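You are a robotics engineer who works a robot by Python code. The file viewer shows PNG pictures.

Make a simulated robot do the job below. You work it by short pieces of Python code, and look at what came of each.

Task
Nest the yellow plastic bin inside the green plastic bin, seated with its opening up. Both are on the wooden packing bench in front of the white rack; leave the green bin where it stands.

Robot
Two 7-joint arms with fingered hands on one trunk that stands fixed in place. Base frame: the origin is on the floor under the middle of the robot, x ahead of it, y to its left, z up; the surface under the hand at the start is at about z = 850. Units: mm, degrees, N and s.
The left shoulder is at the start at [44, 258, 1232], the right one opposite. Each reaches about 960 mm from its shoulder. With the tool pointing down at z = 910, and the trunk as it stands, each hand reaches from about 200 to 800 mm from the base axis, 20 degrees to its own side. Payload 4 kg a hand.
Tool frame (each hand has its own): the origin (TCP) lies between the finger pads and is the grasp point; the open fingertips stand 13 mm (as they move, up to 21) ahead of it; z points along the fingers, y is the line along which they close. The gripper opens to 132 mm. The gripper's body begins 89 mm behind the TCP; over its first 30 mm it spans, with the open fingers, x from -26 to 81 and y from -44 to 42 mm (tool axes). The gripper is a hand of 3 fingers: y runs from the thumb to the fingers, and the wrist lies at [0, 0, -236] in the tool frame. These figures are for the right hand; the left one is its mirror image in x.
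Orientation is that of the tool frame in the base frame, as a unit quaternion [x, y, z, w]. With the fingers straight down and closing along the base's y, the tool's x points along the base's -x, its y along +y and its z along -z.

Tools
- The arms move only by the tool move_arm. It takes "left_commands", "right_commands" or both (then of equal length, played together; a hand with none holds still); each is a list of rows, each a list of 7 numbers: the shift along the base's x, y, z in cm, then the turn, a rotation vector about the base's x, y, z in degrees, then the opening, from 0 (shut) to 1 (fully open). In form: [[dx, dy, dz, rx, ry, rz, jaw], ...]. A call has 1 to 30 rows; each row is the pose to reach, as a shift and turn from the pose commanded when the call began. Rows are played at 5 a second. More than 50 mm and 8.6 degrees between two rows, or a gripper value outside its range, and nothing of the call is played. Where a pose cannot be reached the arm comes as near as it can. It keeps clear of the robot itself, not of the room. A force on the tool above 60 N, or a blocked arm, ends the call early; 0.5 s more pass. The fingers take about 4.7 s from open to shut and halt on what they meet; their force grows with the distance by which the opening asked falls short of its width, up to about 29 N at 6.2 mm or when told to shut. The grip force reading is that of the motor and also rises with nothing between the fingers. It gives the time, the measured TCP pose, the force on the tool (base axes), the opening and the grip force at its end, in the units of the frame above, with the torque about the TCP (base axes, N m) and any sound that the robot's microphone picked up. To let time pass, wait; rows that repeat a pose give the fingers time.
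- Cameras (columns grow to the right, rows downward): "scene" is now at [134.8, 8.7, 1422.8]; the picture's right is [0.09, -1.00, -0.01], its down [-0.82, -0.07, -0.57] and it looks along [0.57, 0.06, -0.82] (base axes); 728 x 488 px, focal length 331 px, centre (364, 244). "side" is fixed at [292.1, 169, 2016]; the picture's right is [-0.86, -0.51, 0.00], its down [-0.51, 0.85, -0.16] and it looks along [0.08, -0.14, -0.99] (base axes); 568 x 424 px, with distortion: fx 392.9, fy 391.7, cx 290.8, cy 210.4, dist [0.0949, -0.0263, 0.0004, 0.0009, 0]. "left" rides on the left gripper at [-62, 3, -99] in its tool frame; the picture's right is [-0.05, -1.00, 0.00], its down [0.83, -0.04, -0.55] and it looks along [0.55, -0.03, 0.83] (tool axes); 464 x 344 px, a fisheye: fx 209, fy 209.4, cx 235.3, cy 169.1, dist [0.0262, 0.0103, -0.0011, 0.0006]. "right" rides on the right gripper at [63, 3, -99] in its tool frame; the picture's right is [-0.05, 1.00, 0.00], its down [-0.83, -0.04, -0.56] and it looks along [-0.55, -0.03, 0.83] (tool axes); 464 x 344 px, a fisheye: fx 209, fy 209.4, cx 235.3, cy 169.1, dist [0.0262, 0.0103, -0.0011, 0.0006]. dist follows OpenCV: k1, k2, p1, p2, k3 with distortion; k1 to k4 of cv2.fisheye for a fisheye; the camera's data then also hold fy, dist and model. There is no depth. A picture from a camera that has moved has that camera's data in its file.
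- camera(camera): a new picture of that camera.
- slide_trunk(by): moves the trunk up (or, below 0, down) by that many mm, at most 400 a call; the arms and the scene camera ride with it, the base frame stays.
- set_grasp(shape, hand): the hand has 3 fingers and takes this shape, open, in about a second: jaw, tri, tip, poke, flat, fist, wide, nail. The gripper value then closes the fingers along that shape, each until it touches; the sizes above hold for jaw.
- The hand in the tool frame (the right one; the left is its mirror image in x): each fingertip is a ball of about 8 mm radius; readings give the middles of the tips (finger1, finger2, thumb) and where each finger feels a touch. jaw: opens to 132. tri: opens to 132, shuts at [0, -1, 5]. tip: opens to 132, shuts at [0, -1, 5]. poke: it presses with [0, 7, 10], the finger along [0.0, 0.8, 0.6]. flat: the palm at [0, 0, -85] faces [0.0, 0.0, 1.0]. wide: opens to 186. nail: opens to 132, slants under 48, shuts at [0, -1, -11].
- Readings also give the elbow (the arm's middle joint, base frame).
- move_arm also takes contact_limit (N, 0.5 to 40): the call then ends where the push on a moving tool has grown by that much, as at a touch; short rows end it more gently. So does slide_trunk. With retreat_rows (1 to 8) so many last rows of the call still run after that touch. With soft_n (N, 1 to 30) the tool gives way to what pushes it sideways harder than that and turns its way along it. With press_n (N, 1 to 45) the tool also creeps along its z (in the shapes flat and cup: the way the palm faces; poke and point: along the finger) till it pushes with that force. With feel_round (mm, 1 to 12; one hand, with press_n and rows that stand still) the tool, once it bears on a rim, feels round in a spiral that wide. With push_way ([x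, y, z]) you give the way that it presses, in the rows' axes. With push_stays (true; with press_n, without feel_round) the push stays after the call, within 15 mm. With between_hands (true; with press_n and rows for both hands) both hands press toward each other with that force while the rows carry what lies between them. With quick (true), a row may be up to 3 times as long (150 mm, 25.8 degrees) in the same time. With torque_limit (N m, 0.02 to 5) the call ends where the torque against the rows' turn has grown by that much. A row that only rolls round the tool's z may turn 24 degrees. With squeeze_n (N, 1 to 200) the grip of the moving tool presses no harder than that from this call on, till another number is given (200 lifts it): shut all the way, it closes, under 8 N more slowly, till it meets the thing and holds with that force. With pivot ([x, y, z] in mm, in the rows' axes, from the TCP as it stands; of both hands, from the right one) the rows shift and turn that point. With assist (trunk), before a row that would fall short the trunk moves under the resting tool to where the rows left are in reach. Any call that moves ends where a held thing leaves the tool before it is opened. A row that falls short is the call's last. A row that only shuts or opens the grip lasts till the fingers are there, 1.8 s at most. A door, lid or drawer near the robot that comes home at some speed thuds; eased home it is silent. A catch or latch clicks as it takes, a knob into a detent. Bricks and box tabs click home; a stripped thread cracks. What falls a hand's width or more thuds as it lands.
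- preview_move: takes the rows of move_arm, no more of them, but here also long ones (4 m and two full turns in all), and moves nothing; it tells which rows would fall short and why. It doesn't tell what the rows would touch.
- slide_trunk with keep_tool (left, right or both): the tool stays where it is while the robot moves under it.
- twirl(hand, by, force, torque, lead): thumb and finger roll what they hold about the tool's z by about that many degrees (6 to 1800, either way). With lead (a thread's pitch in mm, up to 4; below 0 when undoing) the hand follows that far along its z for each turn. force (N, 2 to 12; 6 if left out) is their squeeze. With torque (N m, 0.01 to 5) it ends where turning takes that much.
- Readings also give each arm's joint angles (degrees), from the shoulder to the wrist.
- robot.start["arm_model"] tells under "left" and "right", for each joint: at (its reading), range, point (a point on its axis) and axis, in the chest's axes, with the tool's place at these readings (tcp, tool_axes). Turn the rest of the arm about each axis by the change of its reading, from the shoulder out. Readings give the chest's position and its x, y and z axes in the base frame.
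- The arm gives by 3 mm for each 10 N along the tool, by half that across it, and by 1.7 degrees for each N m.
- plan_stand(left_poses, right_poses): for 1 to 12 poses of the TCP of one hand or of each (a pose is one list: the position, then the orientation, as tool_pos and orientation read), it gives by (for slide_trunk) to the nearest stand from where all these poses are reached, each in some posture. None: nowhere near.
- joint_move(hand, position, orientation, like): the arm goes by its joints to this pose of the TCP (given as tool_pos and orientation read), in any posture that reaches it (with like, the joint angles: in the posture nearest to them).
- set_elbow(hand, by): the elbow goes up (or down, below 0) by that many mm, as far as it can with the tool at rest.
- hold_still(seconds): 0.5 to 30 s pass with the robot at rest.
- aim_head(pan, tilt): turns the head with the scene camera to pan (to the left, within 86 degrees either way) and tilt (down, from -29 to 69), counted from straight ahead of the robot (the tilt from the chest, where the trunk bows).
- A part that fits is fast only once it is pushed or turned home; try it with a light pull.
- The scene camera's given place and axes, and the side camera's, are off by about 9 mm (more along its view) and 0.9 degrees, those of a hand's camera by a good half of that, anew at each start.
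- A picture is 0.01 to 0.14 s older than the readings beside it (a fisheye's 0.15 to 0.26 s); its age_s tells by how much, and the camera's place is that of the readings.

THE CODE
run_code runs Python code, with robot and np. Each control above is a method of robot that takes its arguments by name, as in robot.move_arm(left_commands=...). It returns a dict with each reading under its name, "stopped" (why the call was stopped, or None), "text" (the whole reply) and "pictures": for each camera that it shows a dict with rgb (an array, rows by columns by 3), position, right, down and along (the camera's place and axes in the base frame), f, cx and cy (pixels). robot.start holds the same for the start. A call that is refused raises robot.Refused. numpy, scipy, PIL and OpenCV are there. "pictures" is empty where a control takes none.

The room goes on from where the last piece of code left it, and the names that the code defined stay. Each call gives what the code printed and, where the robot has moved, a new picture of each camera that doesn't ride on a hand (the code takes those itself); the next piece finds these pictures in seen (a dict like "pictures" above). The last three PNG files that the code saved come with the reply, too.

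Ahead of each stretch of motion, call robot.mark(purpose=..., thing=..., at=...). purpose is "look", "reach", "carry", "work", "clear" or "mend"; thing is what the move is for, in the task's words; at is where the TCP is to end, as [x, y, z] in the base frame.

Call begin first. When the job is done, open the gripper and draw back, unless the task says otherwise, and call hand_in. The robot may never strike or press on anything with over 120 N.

Request:
begin()

```text
The code runs in /workdir/runs/start0.
time: 0.0
left_tool_pos: [395.9, 337.4, 1259.9]
left_orientation: [0.001, 1.0, -0.001, 0.0]
left_wrist_force: [-0.7, -0.3, 0.2]
left_moment: [-0.01, 0.01, 0.01]
left_opening: 132.2
left_grasp_force: 0.0
left_shape: jaw
left_fingertips: [[-12.0, 74.8, 4.9], [12.7, 74.4, 5.3], [-0.2, -75.8, 3.7]]
left_joint angles: [7.3, 127.5, 17.3, 106.2, -48.8, 94.5, -66.7]
left_elbow: [71.1, 522.8, 1451.2]
right_tool_pos: [548.0, -142.9, 1208.1]
right_orientation: [0.0, 1.0, 0.0, -0.001]
right_wrist_force: [-0.5, -0.8, 0.8]
right_moment: [-0.02, 0.01, -0.02]
right_opening: 132.0
right_grasp_force: 0.1
right_shape: jaw
right_fingertips: [[12.1, 74.0, 5.1], [-12.1, 74.4, 4.9], [0.2, -75.2, 3.9]]
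right_joint angles: [111.2, 34.3, -80.8, 78.9, -80.5, 109.6, 137.3]
right_elbow: [331.8, -426.0, 1318.6]
trunk travel left (down, up): [-263.0, 199.0]
chest position: [8.1, 0.4, 1236.1]
chest axes: [[0.9944, -0.0001, -0.1058], [0.0, 1.0, -0.0007], [0.1058, 0.0007, 0.9944]]
head pan, tilt: [5.1, 49.2]
at 0 s; pictures: scene, side
```

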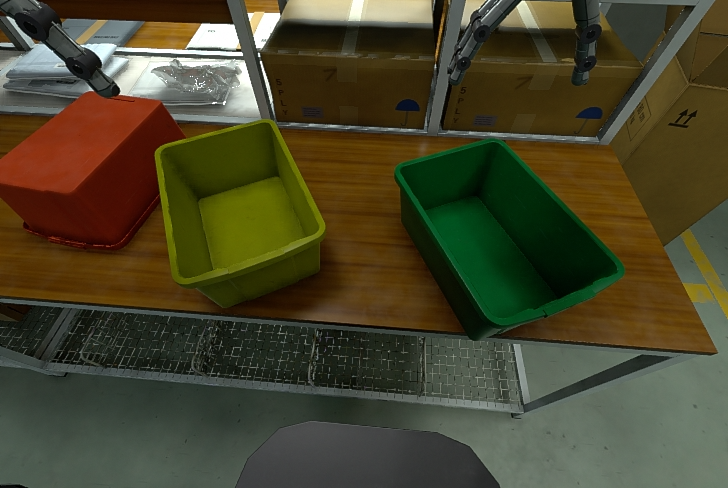

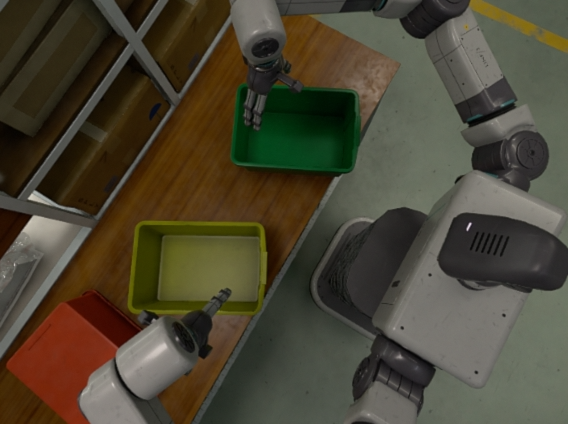

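```python
from PIL import Image
import cv2, os
print(robot.start.keys())
P0=robot.start['pictures']
for k,p in P0.items():
    print(k,{a:b for a,b in p.items() if a!='rgb'})
def save(p,name,s=2,box=None):
    im=Image.fromarray(np.array(p['rgb']).astype(np.uint8))
    if box: im=im.crop(box)
    im=im.resize((int(im.width*s),int(im.height*s)),Image.BICUBIC)
    im.save(name)
save(P0['scene'],'scene.png',2.2)
save(P0['side'],'side.png',4,(100,60,400,350))
L0=robot.camera(camera='left')['pictures']['left']
R0=robot.camera(camera='right')['pictures']['right']
Image.fromarray(np.hstack([L0['rgb'],R0['rgb']])).resize((464*4,344*2),Image.BICUBIC).save('hands.png')
print({a:b for a,b in L0.items() if a!='rgb'})
print({a:b for a,b in R0.items() if a!='rgb'})
print(robot.start['arm_model'])
```

```text
dict_keys(['stopped', 'text', 'time', 'left_tool_pos', 'left_orientation', 'left_wrist_force', 'left_moment', 'left_opening', 'left_grasp_force', 'left_shape', 'left_fingertips', 'left_joint angles', 'left_elbow', 'right_tool_pos', 'right_orientation', 'right_wrist_force', 'right_moment', 'right_opening', 'right_grasp_force', 'right_shape', 'right_fingertips', 'right_joint angles', 'right_elbow', 'trunk travel left (down, up)', 'chest position', 'chest axes', 'head pan, tilt', 'pictures', 'arm_model'])
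scene {'position': array([ 134.8,    8.7, 1422.8]), 'right': array([ 0.0883, -0.9961, -0.0087]), 'down': array([-0.8192, -0.0677, -0.5695]), 'along': array([ 0.5667,  0.0574, -0.8219]), 'f': 330.9, 'cx': 364.0, 'cy': 244.0, 'age_s': 0.046}
right {'position': array([ 485. , -141.2, 1305.3]), 'right': array([ 5.250e-02,  9.986e-01, -3.000e-04]), 'down': array([ 0.8321, -0.0435,  0.553 ]), 'along': array([ 0.5522, -0.0292, -0.8332]), 'f': 209.0, 'cx': 235.3, 'cy': 169.1, 'fy': 209.4, 'dist': array([ 0.0262,  0.0103, -0.0011,  0.0006]), 'model': 'fisheye', 'age_s': 0.253}
left {'position': array([ 460.2,  341.1, 1361.3]), 'right': array([ 0.052 , -0.9987,  0.0025]), 'down': array([-0.8299, -0.0418,  0.5563]), 'along': array([-0.5554, -0.031 , -0.8309]), 'f': 209.0, 'cx': 235.3, 'cy': 169.1, 'fy': 209.4, 'dist': array([ 0.0262,  0.0103, -0.0011,  0.0006]), 'model': 'fisheye', 'age_s': 0.213}
side {'position': array([ 292.1,  169. , 2016. ]), 'right': array([-0.8591, -0.5119,  0.    ]), 'down': array([-0.505 ,  0.8475, -0.1635]), 'along': array([ 0.0837, -0.1405, -0.9865]), 'f': 392.9, 'cx': 290.8, 'cy': 210.4, 'fy': 391.7, 'dist': array([ 0.0949, -0.0263,  0.0004,  0.0009,  0.    ]), 'model': 'radial', 'age_s': 0.025}
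{'position': array([ 460.2,  341.1, 1361.3]), 'right': array([ 0.052 , -0.9987,  0.0025]), 'down': array([-0.8299, -0.0418,  0.5563]), 'along': array([-0.5554, -0.031 , -0.8309]), 'f': 209.0, 'cx': 235.3, 'cy': 169.1, 'fy': 209.4, 'dist': array([ 0.0262,  0.0103, -0.0011,  0.0006]), 'model': 'fisheye', 'age_s': 0.213}
{'position': array([ 485. , -141.2, 1305.3]), 'right': array([ 5.250e-02,  9.986e-01, -3.000e-04]), 'down': array([ 0.8321, -0.0435,  0.553 ]), 'along': array([ 0.5522, -0.0292, -0.8332]), 'f': 209.0, 'cx': 235.3, 'cy': 169.1, 'fy': 209.4, 'dist': array([ 0.0262,  0.0103, -0.0011,  0.0006]), 'model': 'fisheye', 'age_s': 0.253}
{'left': {'at': [7.32, 127.52, 17.32, 106.18, -48.8, 94.47, -66.66], 'range': [[-66.0, 170.0], [-23.0, 147.0], [-147.0, 147.0], [2.0, 144.0], [-164.0, 164.0], [-115.0, 115.0], [-172.0, 172.0]], 'point': [[35.8, 183.7, 0.7], [35.8, 257.3, 0.8], [27.7, 338.0, 62.4], [37.6, 520.8, 217.3], [150.7, 496.1, 259.8], [353.3, 336.2, 301.5], [359.2, 336.2, 246.9]], 'axis': [[0.0001, -1.0, -0.0007], [0.9914, 0.0, 0.1307], [0.0796, -0.7927, -0.6043], [0.3941, 0.5819, -0.7114], [-0.9015, 0.3953, -0.1761], [0.3941, 0.9181, 0.0434], [-0.1081, -0.0006, 0.9941]], 'slides': [False, False, False, False, False, False, False], 'tcp': [378.8, 336.3, 66.6], 'tool_axes': [[-0.9941, 0.0003, -0.1081], [0.0002, 1.0, 0.0006], [0.1081, 0.0006, -0.9941]]}, 'right': {'at': [111.17, 34.29, -80.85, 78.92, -80.54, 109.58, 137.29], 'range': [[-66.0, 170.0], [-23.0, 147.0], [-147.0, 147.0], [2.0, 144.0], [-164.0, 164.0], [-115.0, 115.0], [-172.0, 172.0]], 'point': [[35.8, -185.6, 0.4], [35.9, -259.1, 0.4], [114.3, -316.5, 31.0], [311.7, -424.8, 113.5], [404.1, -364.7, 168.7], [508.3, -145.3, 265.5], [514.2, -145.3, 210.8]], 'axis': [[0.0001, -1.0, -0.0007], [0.3642, 0.0007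, -0.9313], [0.7695, -0.5635, 0.3005], [-0.443, -0.1321, 0.8867], [0.5993, 0.6919, 0.4025], [-0.7305, 0.6784, -0.0785], [0.1076, 0.0008, -0.9942]], 'slides': [False, False, False, False, False, False, False], 'tcp': [533.7, -145.1, 30.5], 'tool_axes': [[-0.9942, 0.0001, -0.1076], [0.0, 1.0, 0.0008], [0.1076, 0.0008, -0.9942]]}}
at 0 s; pictures: scene.png, side.png, hands.png
```

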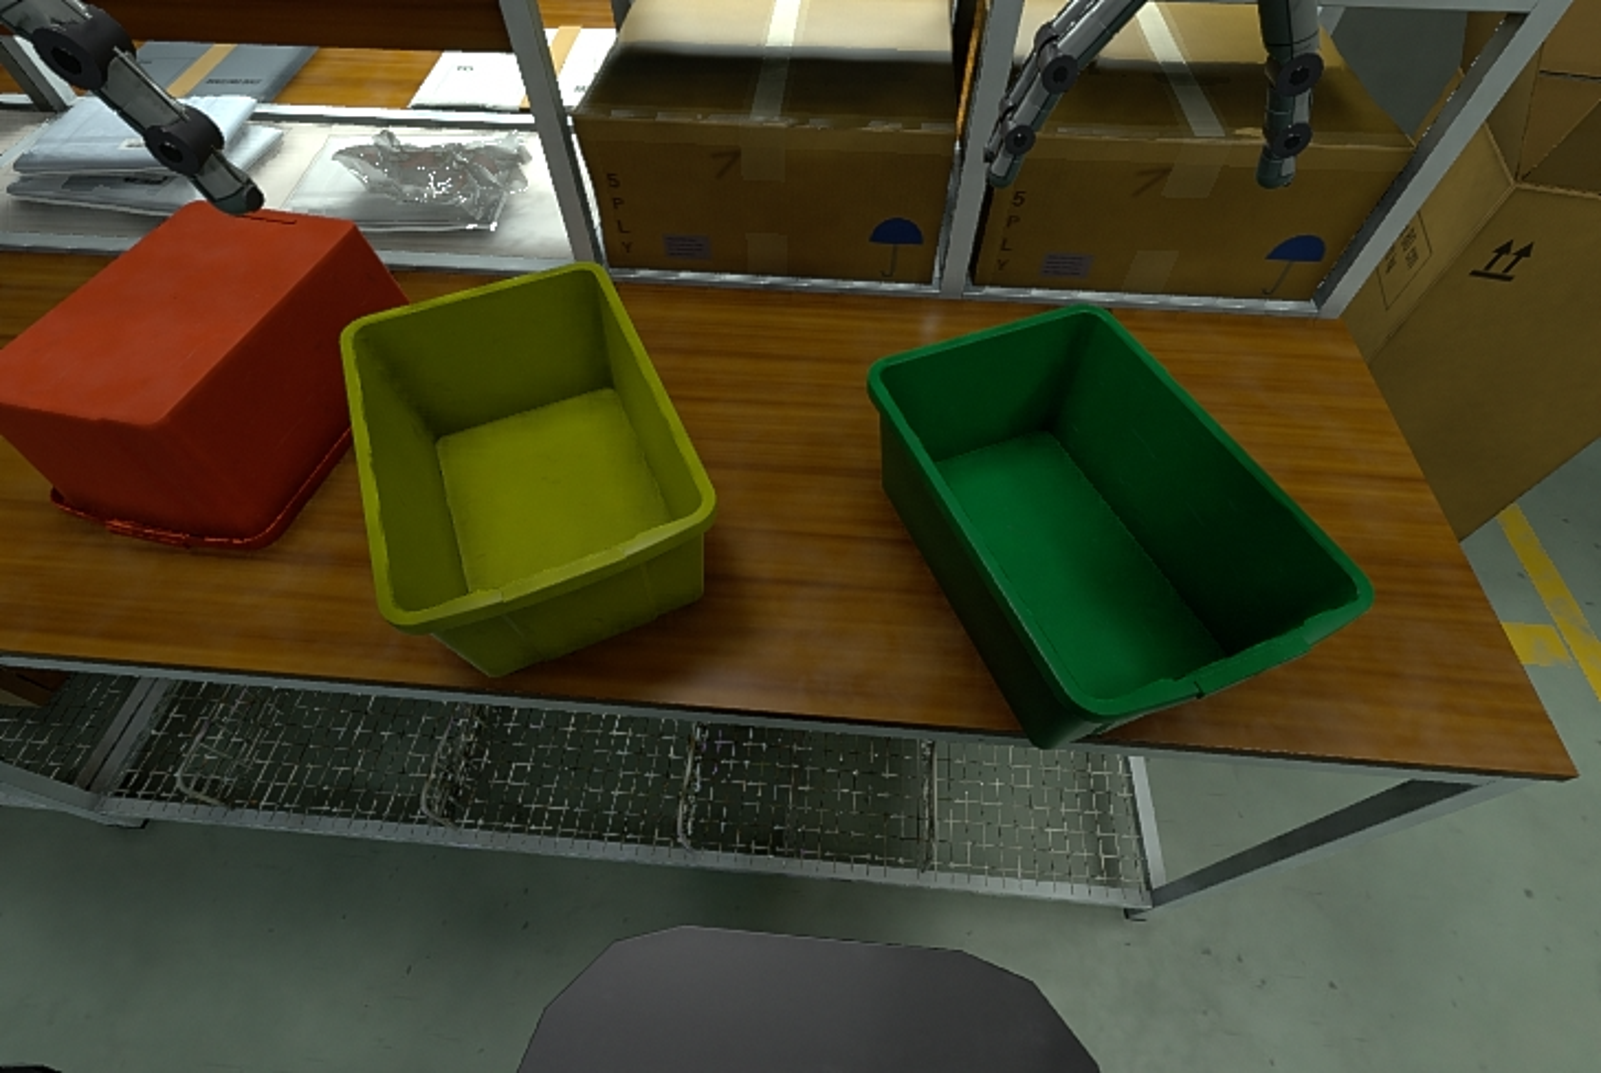

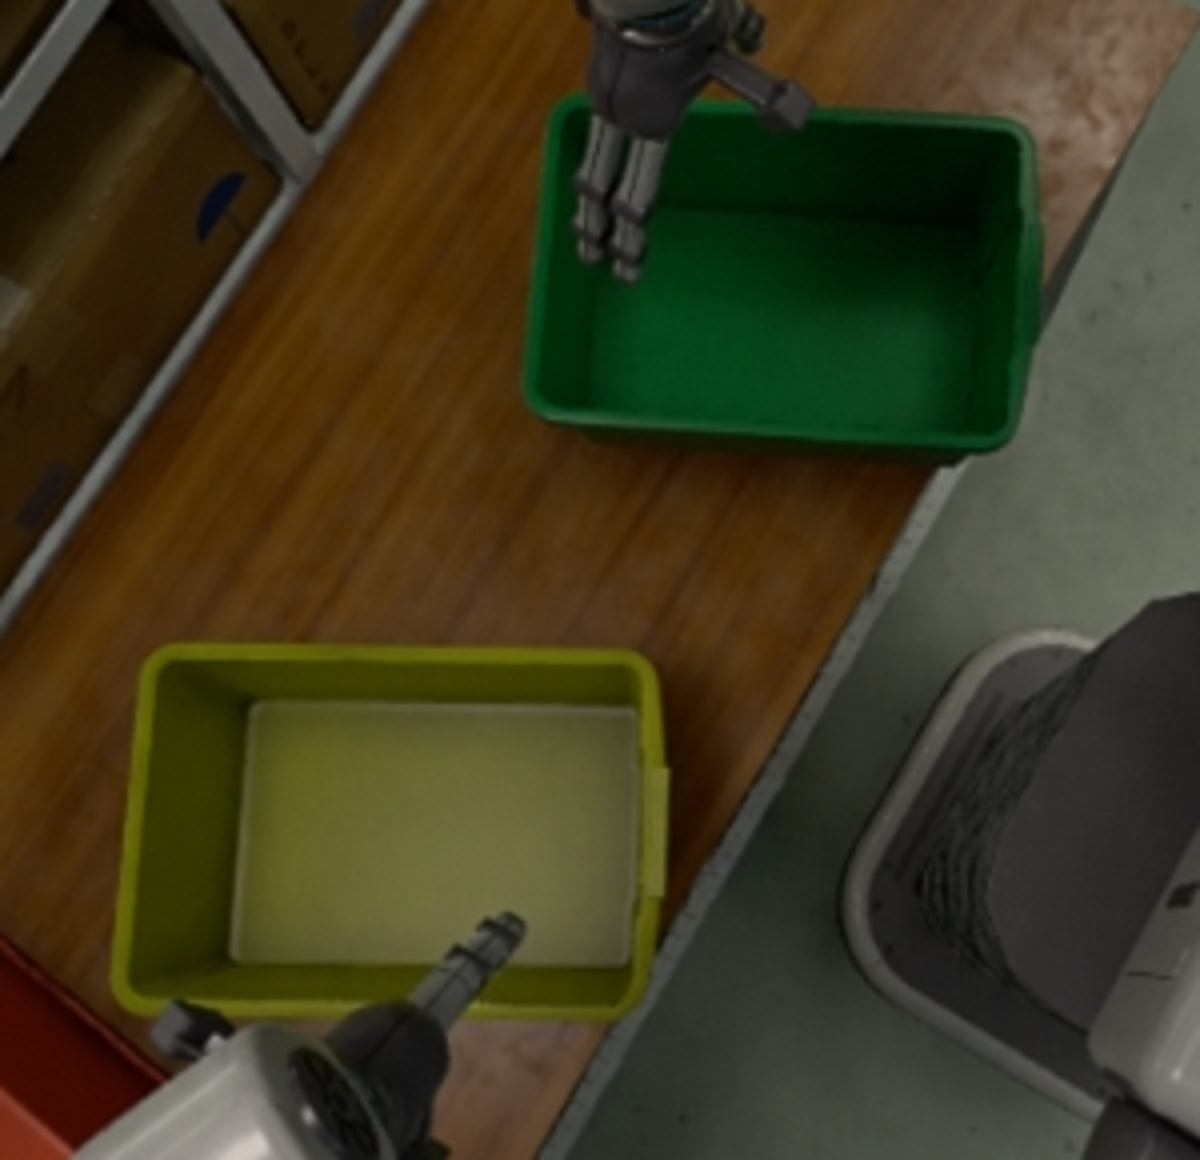

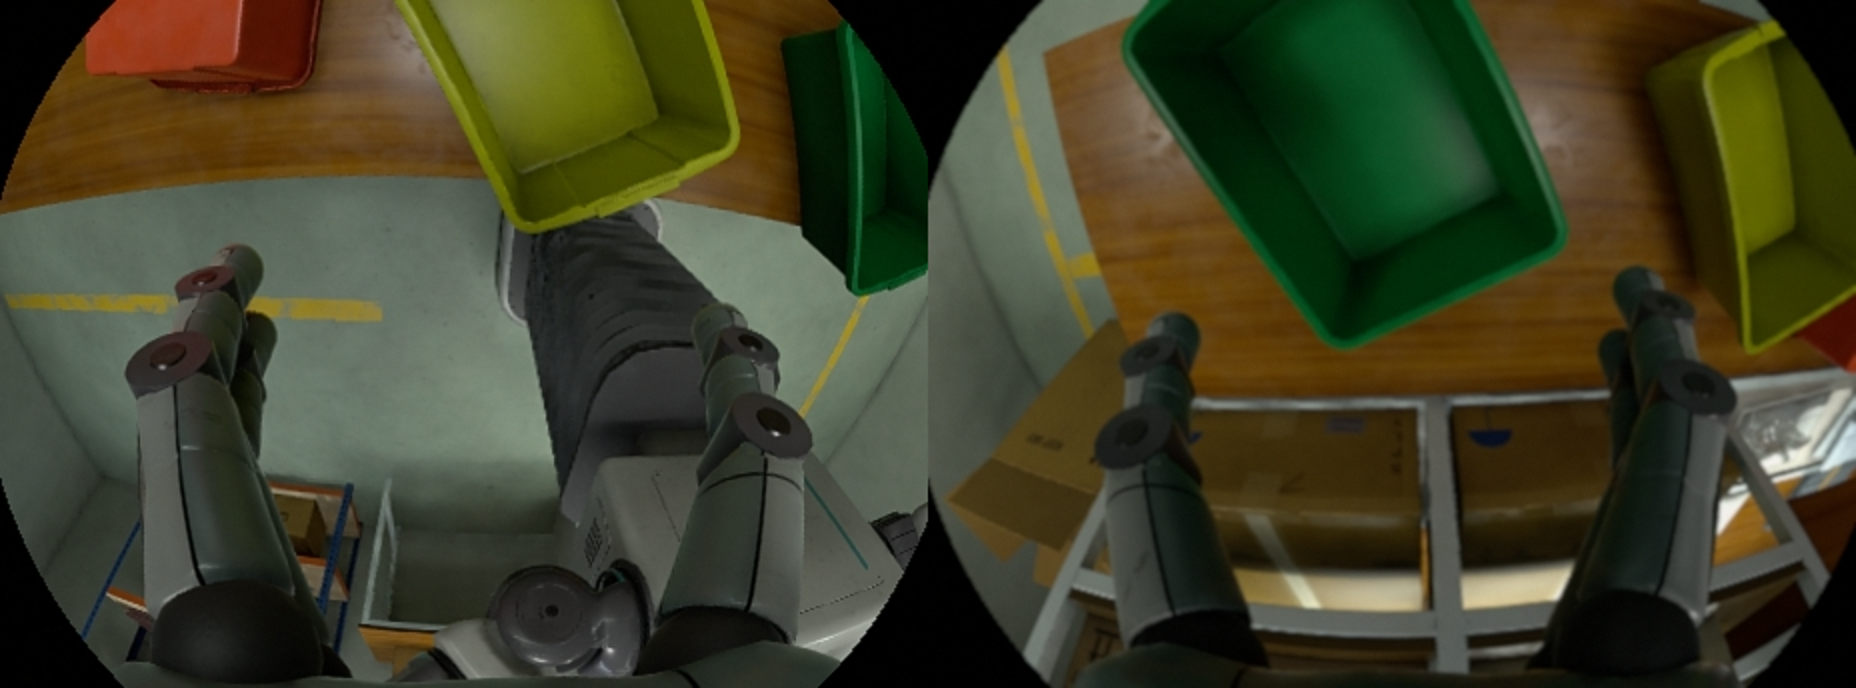

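```python
def Kof(p): return np.array([[p['f'],0,p['cx']],[0,p.get('fy',p['f']),p['cy']],[0,0,1.]])
def Rof(p):
    R=np.array([p['right'],p['down'],p['along']],float)
    u,s,vt=np.linalg.svd(R); return u@vt
def proj(p,X):
    X=np.atleast_2d(np.array(X,float)); c=(X-p['position'])@Rof(p).T
    if p.get('model')=='fisheye':
        r=np.hypot(c[:,0],c[:,1]); th=np.arctan2(r,c[:,2]); k=p['dist']
        td=th*(1+k[0]*th**2+k[1]*th**4+k[2]*th**6+k[3]*th**8)
        return np.c_[p['cx']+p['f']*td*c[:,0]/r,p['cy']+p['fy']*td*c[:,1]/r]
    d=np.array(p.get('dist',np.zeros(5)),float)
    return cv2.projectPoints(c.reshape(-1,1,3),np.zeros(3),np.zeros(3),Kof(p),d)[0].reshape(-1,2)
def ray(p,uv):
    uv=np.array(uv,float).reshape(-1,1,2)
    if p.get('model')=='fisheye': n=cv2.fisheye.undistortPoints(uv,Kof(p),np.array(p['dist'],float))
    else: n=cv2.undistortPoints(uv,Kof(p),np.array(p.get('dist',np.zeros(5)),float))
    n=n.reshape(-1,2); d=np.c_[n,np.ones(len(n))]@Rof(p)
    return d/np.linalg.norm(d,axis=1)[:,None]
def onz(p,uv,z):
    d=ray(p,uv); t=(z-p['position'][2])/d[:,2]; return p['position']+d*t[:,None]
def tri(obs):
    A=np.zeros((3,3));b=np.zeros(3)
    for p,uv in obs:
        d=ray(p,uv)[0];M=np.eye(3)-np.outer(d,d);A+=M;b+=M@p['position']
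    X=np.linalg.solve(A,b)
    return X,[np.round(proj(p,X)[0]-uv,1) for p,uv in obs]
np.set_printoptions(precision=1,suppress=True)
S=P0['scene'];D=P0['side']
sc=lambda x,y:(np.array([x,y])+.5)/2.2-.5
sd=lambda x,y:(np.array([x,y])+.5)/4-.5+[100,60]
for n,a,b in [('Y far left',(343,330),(119,1003)),('Y far right',(601,265),(150,652)),('Y near right',(714,510),(651,657)),('Y near left',(388,622),(638,1010)),
 ('G far left',(870,370),(531,410)),('G far right',(1095,305),(558,100)),('G near right',(1372,597),(1027,125)),('G near left',(1090,715),(1005,445))]:
    print(n,tri([(S,sc(*a)),(D,sd(*b))]))
for n,a,b in [('Y floor far left',(437,440),(232,960)),('Y floor far right',(612,389),(252,704)),('bench corner',(1577,776),(1198,15))]:
    print(n,tri([(S,sc(*a)),(D,sd(*b))]))
def gsave(p,name,s,box,g=0.7):
    a=(255*(np.array(p['rgb'])/255.)**g).astype(np.uint8)
    save({'rgb':a},name,s,box)
gsave(S,'a.png',6,(140,105,340,320))
gsave(S,'b.png',5,(385,125,635,350))
gsave(L0,'c.png',5,(180,0,464,170))
```

```text
Y far left (array([ 585.3,  436.1, 1026.3]), [array([-0.5,  0.2]), array([-0.1, -0.4])])
Y far right (array([ 695.8,  249. , 1020.3]), [array([-2. ,  0.7]), array([ 0.2, -1.6])])
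Y near right (array([ 419. ,   95.6, 1035.7]), [array([ 0., -0.]), array([-0.,  0.])])
Y near left (array([ 316.2,  280.1, 1036.6]), [array([-2.6,  1.7]), array([-0.5, -1.5])])
G far left (array([ 571.5,   -3.4, 1027.1]), [array([ 0.1, -0. ]), array([-0. ,  0.1])])
G far right (array([ 670. , -193.1, 1024.4]), [array([ 1.1, -0.1]), array([-0.4,  0.6])])
G near right (array([ 395.6, -335.5, 1018.9]), [array([6.3, 1.4]), array([-2.3,  1.6])])
G near left (array([ 296. , -135.6, 1036. ]), [array([1.9, 0.2]), array([-0.5,  0.7])])
Y floor far left (array([574.2, 406.3, 904.5]), [array([-1.6,  0.8]), array([-0.2, -1.3])])
Y floor far right (array([661.6, 255.8, 900.1]), [array([-0.8,  0.3]), array([ 0. , -0.7])])
bench corner (array([ 343.4, -555.2,  871. ]), [array([6.2, 2.9]), array([-2.5,  1. ])])
at 0 s; pictures: a.png, b.png, c.png
```

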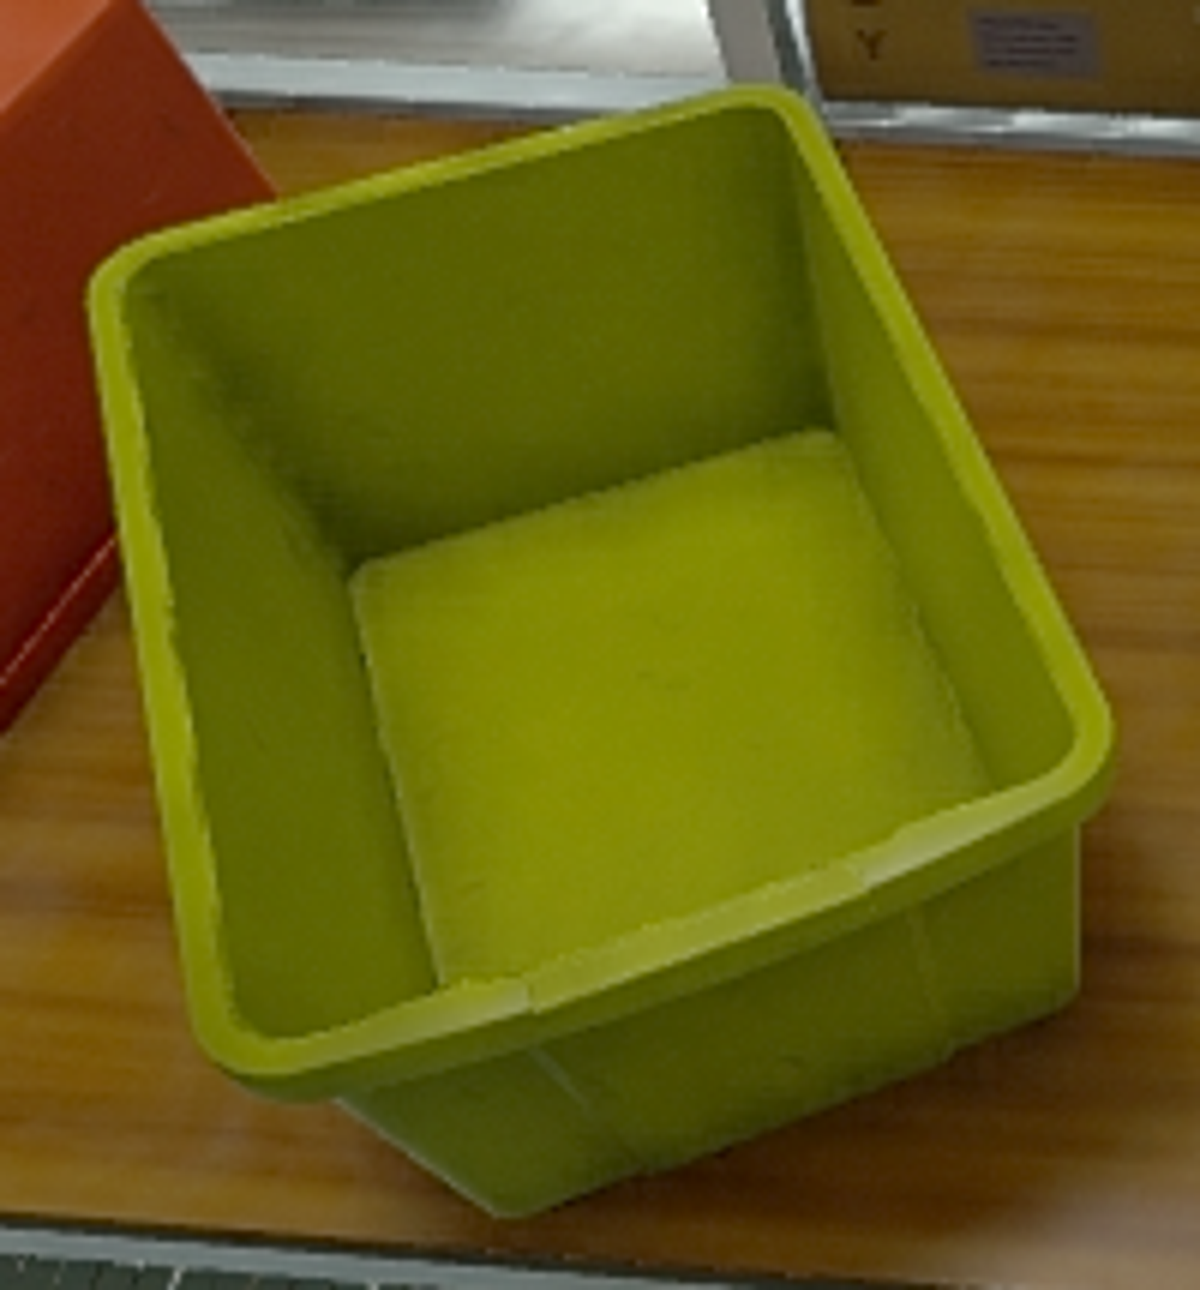

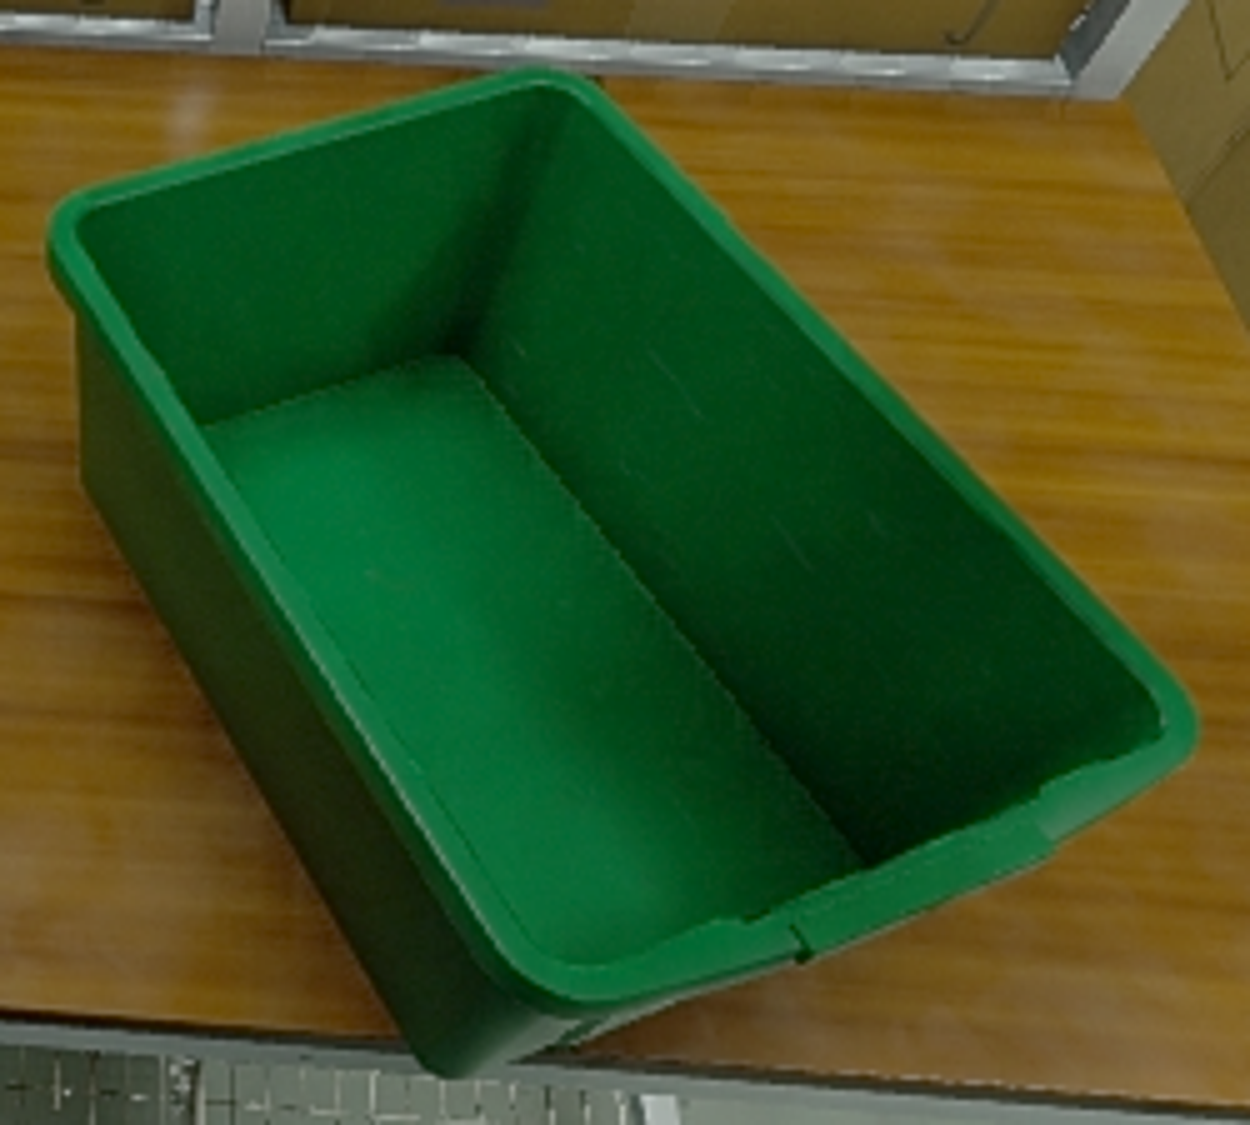

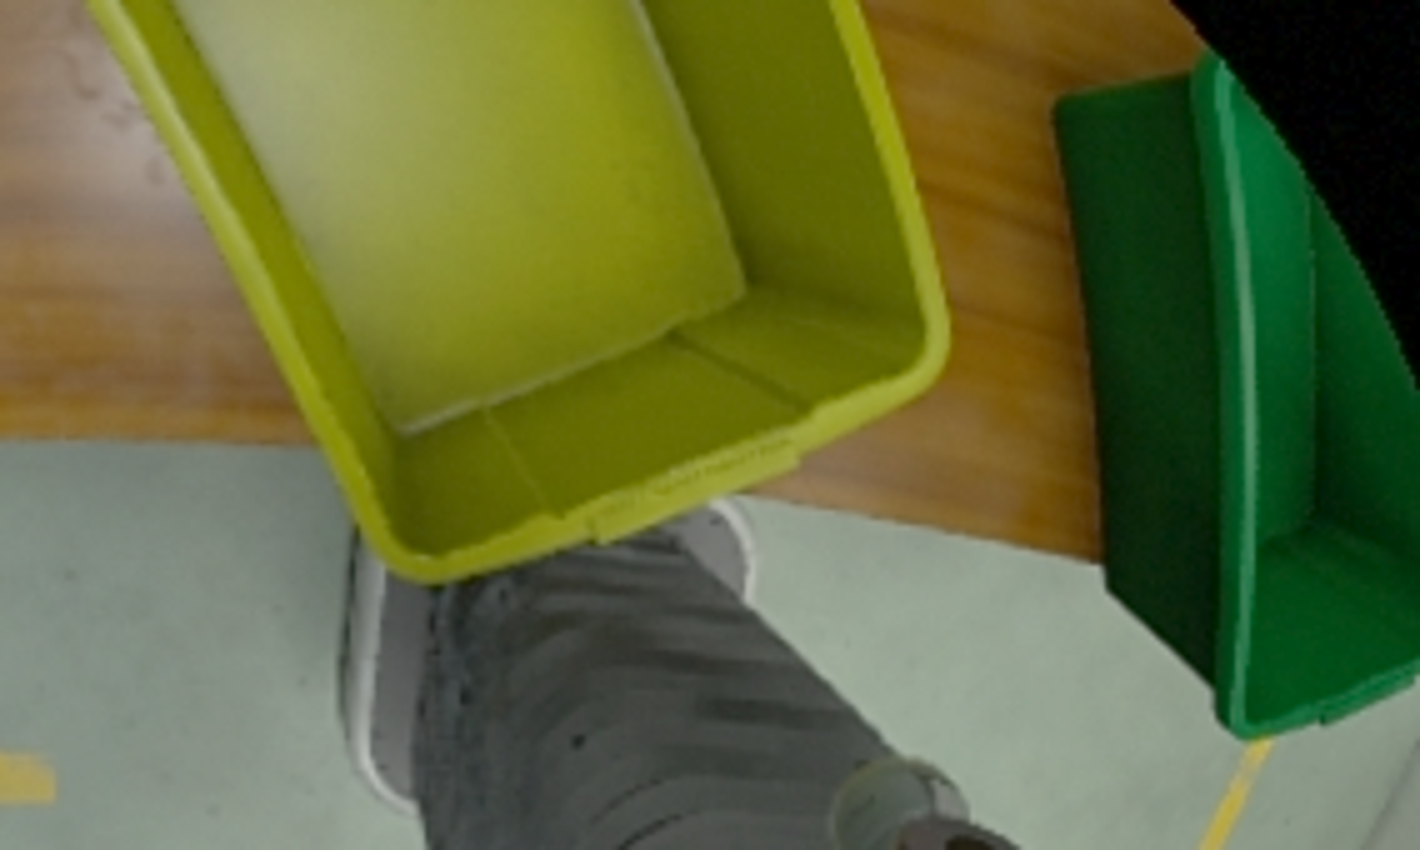

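```python
from scipy.spatial.transform import Rotation as Rot
from scipy.optimize import least_squares
from scipy import ndimage as ndi
def avgpic(name,n=5):
    ps=[robot.camera(camera=name)['pictures'][name] for i in range(n)]
    p=dict(ps[-1]); p['rgb']=np.mean([np.array(q['rgb'],float) for q in ps],0); return p
C={k:avgpic(k) for k in ['scene','side','left','right']}
def masks(p):
    a=np.array(p['rgb'],float)+1
    r,g,b=a[...,0],a[...,1],a[...,2]
    Y=(g/r>0.85)&(g/r<1.3)&(b/g<0.62)&(g>25)
    G=(g/r>1.7)&(g>b*1.2)&(g>8)
    return Y,G
ims=[]
for k,p in C.items():
    Y,G=masks(p); a=np.array(p['rgb']).astype(np.uint8).copy(); a[Y]=[255,255,0]; a[G]=[0,255,0]
    c=np.zeros((488,728,3),np.uint8); c[:a.shape[0],:a.shape[1]]=a; ims.append(c)
Image.fromarray(np.vstack([np.hstack(ims[:2]),np.hstack(ims[2:])])).save('a.png')
def tips(st,h):
    R=Rot.from_quat(st[h+'_orientation']); return np.array(st[h+'_tool_pos'])+R.apply(np.array(st[h+'_fingertips']))
def overlay(p,pts,name,s,box,g=0.7,lines=[]):
    a=(255*(np.array(p['rgb'])/255.)**g).astype(np.uint8)
    im=np.array(Image.fromarray(a).crop(box).resize((int((box[2]-box[0])*s),int((box[3]-box[1])*s)),Image.BICUBIC))
    f=lambda X:((proj(p,X)-box[:2]+.5)*s-.5)
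    if len(pts):
        for u in f(pts): cv2.circle(im,tuple(int(round(v)) for v in u),3,(255,0,255),-1)
    for l in lines:
        cv2.polylines(im,[np.round(f(l)*8).astype(np.int32)],True,(255,0,255),1,cv2.LINE_AA,3)
    if name: Image.fromarray(im).save(name)
    return im
T=np.vstack([tips(robot.start,'left'),tips(robot.start,'right')])
print(T); print(proj(C['scene'],T)); print(proj(C['side'],T))
Image.fromarray(np.hstack([overlay(C['scene'],T,None,8,(80,55,140,115)),overlay(C['scene'],T,None,8,(430,40,490,100)),overlay(C['scene'],T,None,8,(555,40,615,100))])).save('b.png')
Image.fromarray(np.hstack([overlay(C['side'],T,None,10,(190,270,250,330)),overlay(C['side'],T,None,10,(225,85,285,145))])).save('c.png')
```

```text
[[ 408.   412.2 1254.9]
 [ 383.3  411.8 1254.5]
 [ 395.9  261.6 1256.4]
 [ 535.9  -68.9 1203. ]
 [ 560.1  -68.5 1203.2]
 [ 547.8 -218.1 1204.2]]
[[-30.   81.2]
 [-49.8  96.2]
 [112.6  93.4]
 [458.   81.5]
 [456.3  71. ]
 [582.2  80.1]]
[[167.2 360.1]
 [178.8 367.2]
 [218.3 289.9]
 [250.4 122.2]
 [240.7 116.8]
 [281.1  63.7]]
at 0 s; pictures: a.png, b.png, c.png
```

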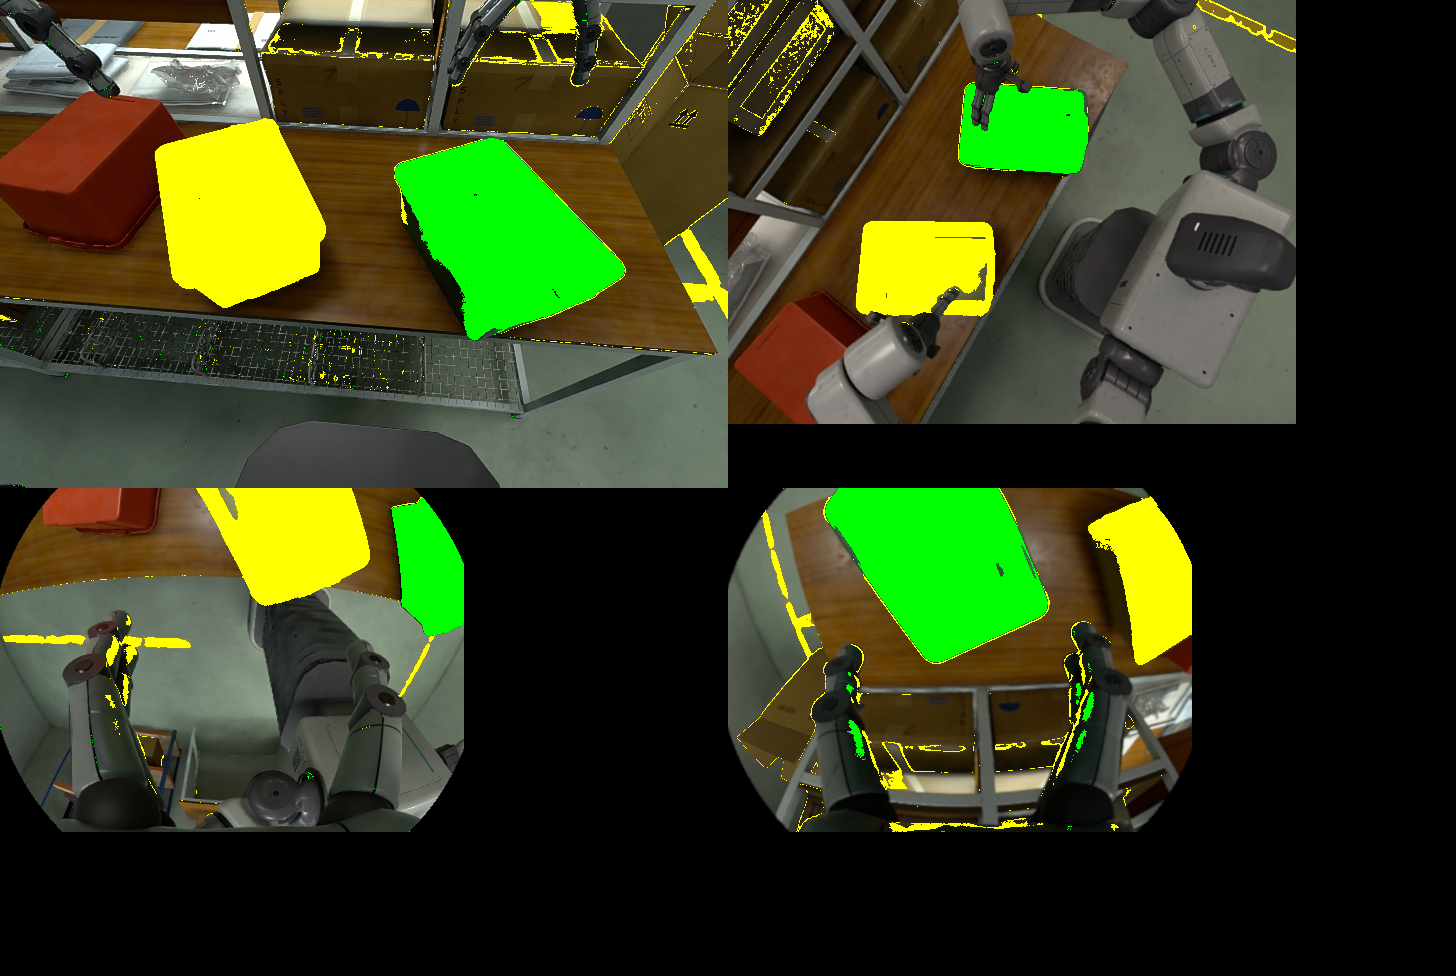

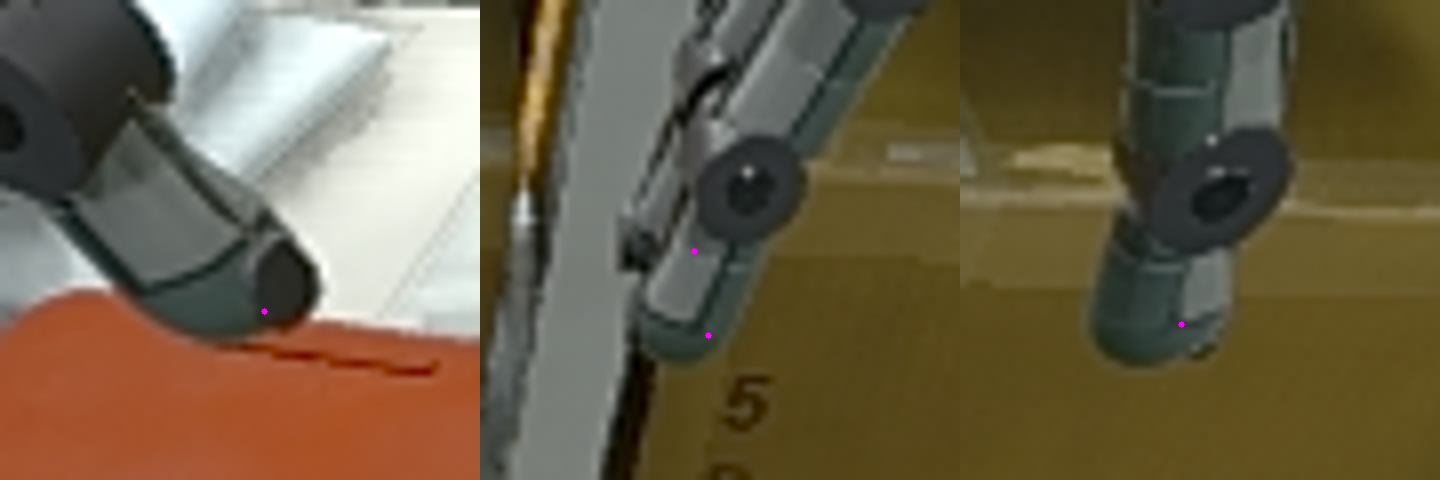

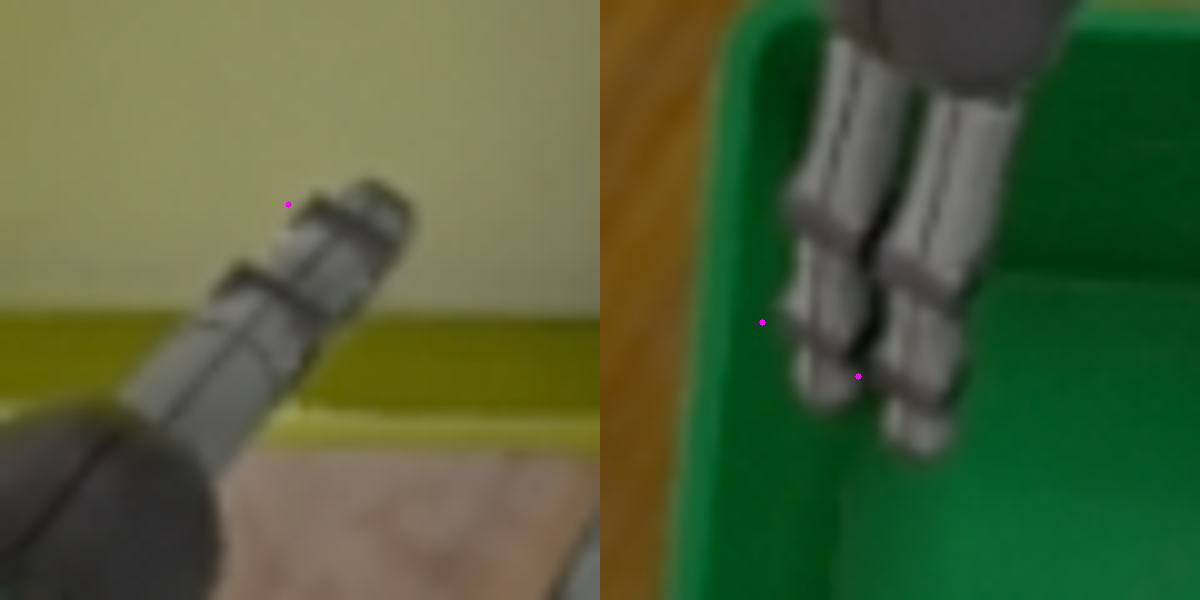

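```python
def rrect(cx,cy,yaw,L,W,r,z,n=6,m=8):
    pts=[]
    cs=[(L/2-r,W/2-r),(-L/2+r,W/2-r),(-L/2+r,-W/2+r),(L/2-r,-W/2+r)]
    arcs=[]
    for i,c in enumerate(cs):
        a=np.linspace(i*np.pi/2,(i+1)*np.pi/2,n); arcs.append(np.c_[c[0]+r*np.cos(a),c[1]+r*np.sin(a)])
    for i in range(4):
        pts.append(arcs[i]); t=np.linspace(0,1,m+2)[1:-1,None]; pts.append(arcs[i][-1]*(1-t)+arcs[(i+1)%4][0]*t)
    q=np.vstack(pts); c,s=np.cos(np.radians(yaw)),np.sin(np.radians(yaw))
    return np.c_[cx+c*q[:,0]-s*q[:,1],cy+s*q[:,0]+c*q[:,1],np.full(len(q),z)]
def corr(p,d):
    q=dict(p); R=Rof(p); R2=Rot.from_rotvec(np.radians(d[3:])).as_matrix()@R
    q['position']=p['position']+d[:3]@R; q['right'],q['down'],q['along']=R2; return q
def sdist(poly,pts):
    h=cv2.convexHull(poly.astype(np.float32),returnPoints=False).ravel(); P=poly[h]
    if np.sum(P[:,0]*np.roll(P[:,1],-1)-P[:,1]*np.roll(P[:,0],-1))<0: P=P[::-1]
    e=np.roll(P,-1,0)-P; l=np.linalg.norm(e,axis=1); k=l>1e-6
    n=np.c_[e[k,1],-e[k,0]]/l[k,None]
    return np.max(pts@n.T-np.sum(P[k]*n,1),1)
def big(m):
    m=ndi.binary_opening(m,iterations=1); l,n=ndi.label(m); 
    if n==0: return m
    s=ndi.sum(m,l,range(1,n+1)); return ndi.binary_fill_holes(l==1+np.argmax(s))
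def edgepts(p,m):
    c=max(cv2.findContours(m.astype(np.uint8),cv2.RETR_EXTERNAL,cv2.CHAIN_APPROX_NONE)[0],key=len)[:,0,:].astype(float)
    cs=ndi.gaussian_filter1d(c,2,axis=0,mode='wrap'); t=np.roll(cs,-1,0)-np.roll(cs,1,0); t/=np.linalg.norm(t,axis=1)[:,None]+1e-9
    n=np.c_[-t[:,1],t[:,0]]
    if np.mean(np.sum(n*(cs-cs.mean(0)),1))<0: n=-n
    a=np.array(p['rgb'],float); H,W=m.shape; out=[]
    ss=np.arange(-2.5,3.51,.25)
    for q,nn in zip(cs[::2],n[::2]):
        if q[0]<4 or q[1]<4 or q[0]>W-5 or q[1]>H-5: continue
        if p.get('model')=='fisheye' and np.hypot(q[0]-p['cx'],q[1]-p['cy'])>232: continue
        xy=q+ss[:,None]*nn
        v=np.stack([ndi.map_coordinates(a[...,i],[xy[:,1],xy[:,0]],order=1) for i in range(3)],1)
        d=v[-1]-v[0]
        if np.linalg.norm(d)<12: continue
        w=np.clip((v-v[0])@d/(d@d),0,1)
        i=np.argmax(w>0.5); s0=ss[i-1]+.25*(0.5-w[i-1])/(w[i]-w[i-1]+1e-9)
        out.append(q+s0*nn)
    return np.array(out)
E={}
for k,p in C.items():
    Y,G=masks(p)
    if k=='scene':
        a=p['rgb']+1; G=(a[...,1]/a[...,0]>1.05)&(a[...,1]>a[...,2]*1.4); G[:,:380]=False; G[:130]=False
    if k=='right':
        a=p['rgb']+1; Y=(a[...,1]/a[...,0]>0.74)&(a[...,1]/a[...,0]<1.3)&(a[...,2]/a[...,1]<0.4); Y[:,:350]=False;Y[180:]=False
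    E[k]=[edgepts(p,big(Y)),edgepts(p,big(G))]
tipobs={'scene':[(2,(108.9,90.2)),(3,(454.8,80.2)),(5,(578.3,79.8))],'side':[(2,(227.2,291.0)),(4,(247.3,122.3)),(3,(256.3,127.5))]}
names=['scene','side','left','right']
def model(b,s):
    L,W,r,zt,lip,inset,lb,wb,zb=s
    rim=np.vstack([rrect(*b,L,W,r,zt,m=0),rrect(*b,L,W,r,zt-lip,m=0)])
    body=np.vstack([rrect(*b,L-2*inset,W-2*inset,max(r-inset,3),zt,m=0),rrect(*b,lb,wb,10,zb,m=0)])
    return rim,body
def silres(p,pts,rim,body,z):
    o=p['position']; f=lambda X:(o+(X-o)*((z-o[2])/(X[:,2]-o[2]))[:,None])[:,:2]
    Q=onz(p,pts,z); d=np.minimum(sdist(f(rim),Q[:,:2]),sdist(f(body),Q[:,:2]))
    return d*p['f']/np.linalg.norm(Q-o,axis=1)
def res(x,parts=False):
    r=[];pr=[]
    for i,k in enumerate(names):
        d=x[15+6*i:21+6*i]; p=corr(C[k],d)
        for j in range(2):
            rim,body=model(x[3*j:3*j+3],x[6:15]); e=silres(p,E[k][j],rim,body,x[9])
            r.append(e if parts else 0.6*np.sign(e)*np.sqrt(np.log1p((e/SC)**2))*SC)
        for t,uv in tipobs.get(k,[]): pr.append((proj(p,T[t])[0]-uv)/1.0)
        sg=np.array([5,5,8,.55,.55,.55])*(1 if i<2 else .55); pr.append(d/sg)
    pr.append([(x[14]-850)/8])
    return r if parts else np.concatenate(r+pr)
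x=np.r_[504,265,30,483,-167,27,335,225,22,1025,14,10,280,180,855,np.zeros(24)].astype(float)
for SC in [8,3,1,0.6]:
    o=least_squares(res,x,x_scale='jac',diff_step=None); x=o.x
print(x[:6],x[6:15]); print(x[15:].reshape(4,6)); print([round(float(np.median(abs(e))),2) for e in res(x,True)])
print(np.sqrt(np.diag(np.linalg.inv(o.jac.T@o.jac)))[:15])
X0=x.copy(); CC={k:corr(C[k],x[15+6*i:21+6*i]) for i,k in enumerate(names)}
def mlines(b,s):
    L,W,r,zt,lip,inset,lb,wb,zb=s
    return [rrect(*b,L,W,r,zt),rrect(*b,L,W,r,zt-lip),rrect(*b,L-2*inset,W-2*inset,max(r-inset,3),zt),rrect(*b,lb,wb,10,zb)]
ln=mlines(x[:3],x[6:15])+mlines(x[3:6],x[6:15])
overlay(CC['scene'],T,'a.png',3.4,(130,50,640,350),lines=ln)
overlay(CC['side'],T,'b.png',4.5,(110,70,380,330),lines=ln)
Image.fromarray(np.vstack([overlay(CC[k],T,None,3.2,(0,0,464,200),lines=ln) for k in ['left','right']])).save('c.png')
```

```text
[ 529.   275.2   29.3  503.5 -182.1   26.2] [342.7 237.5  29.2 999.5  13.4   7.5 291.1 191.9 857.6]
[[ -0.5   1.1  -0.8   0.2  -0.6   0.1]
 [ -3.6  -1.4 -14.9  -0.3   0.7  -0.4]
 [ -4.5   1.3   2.1   0.1   0.3   0.2]
 [  4.1   2.1  -6.7   0.1   0.6   0.6]]
[0.19, 0.19, 0.45, 2.76, 0.22, 0.13, 0.52, 0.33]
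[1.7 1.2 0.2 1.5 1.2 0.2 1.7 1.2 1.3 2.  2.3 1.7 2.2 2.1 3. ]
at 0 s; pictures: a.png, b.png, c.png
```

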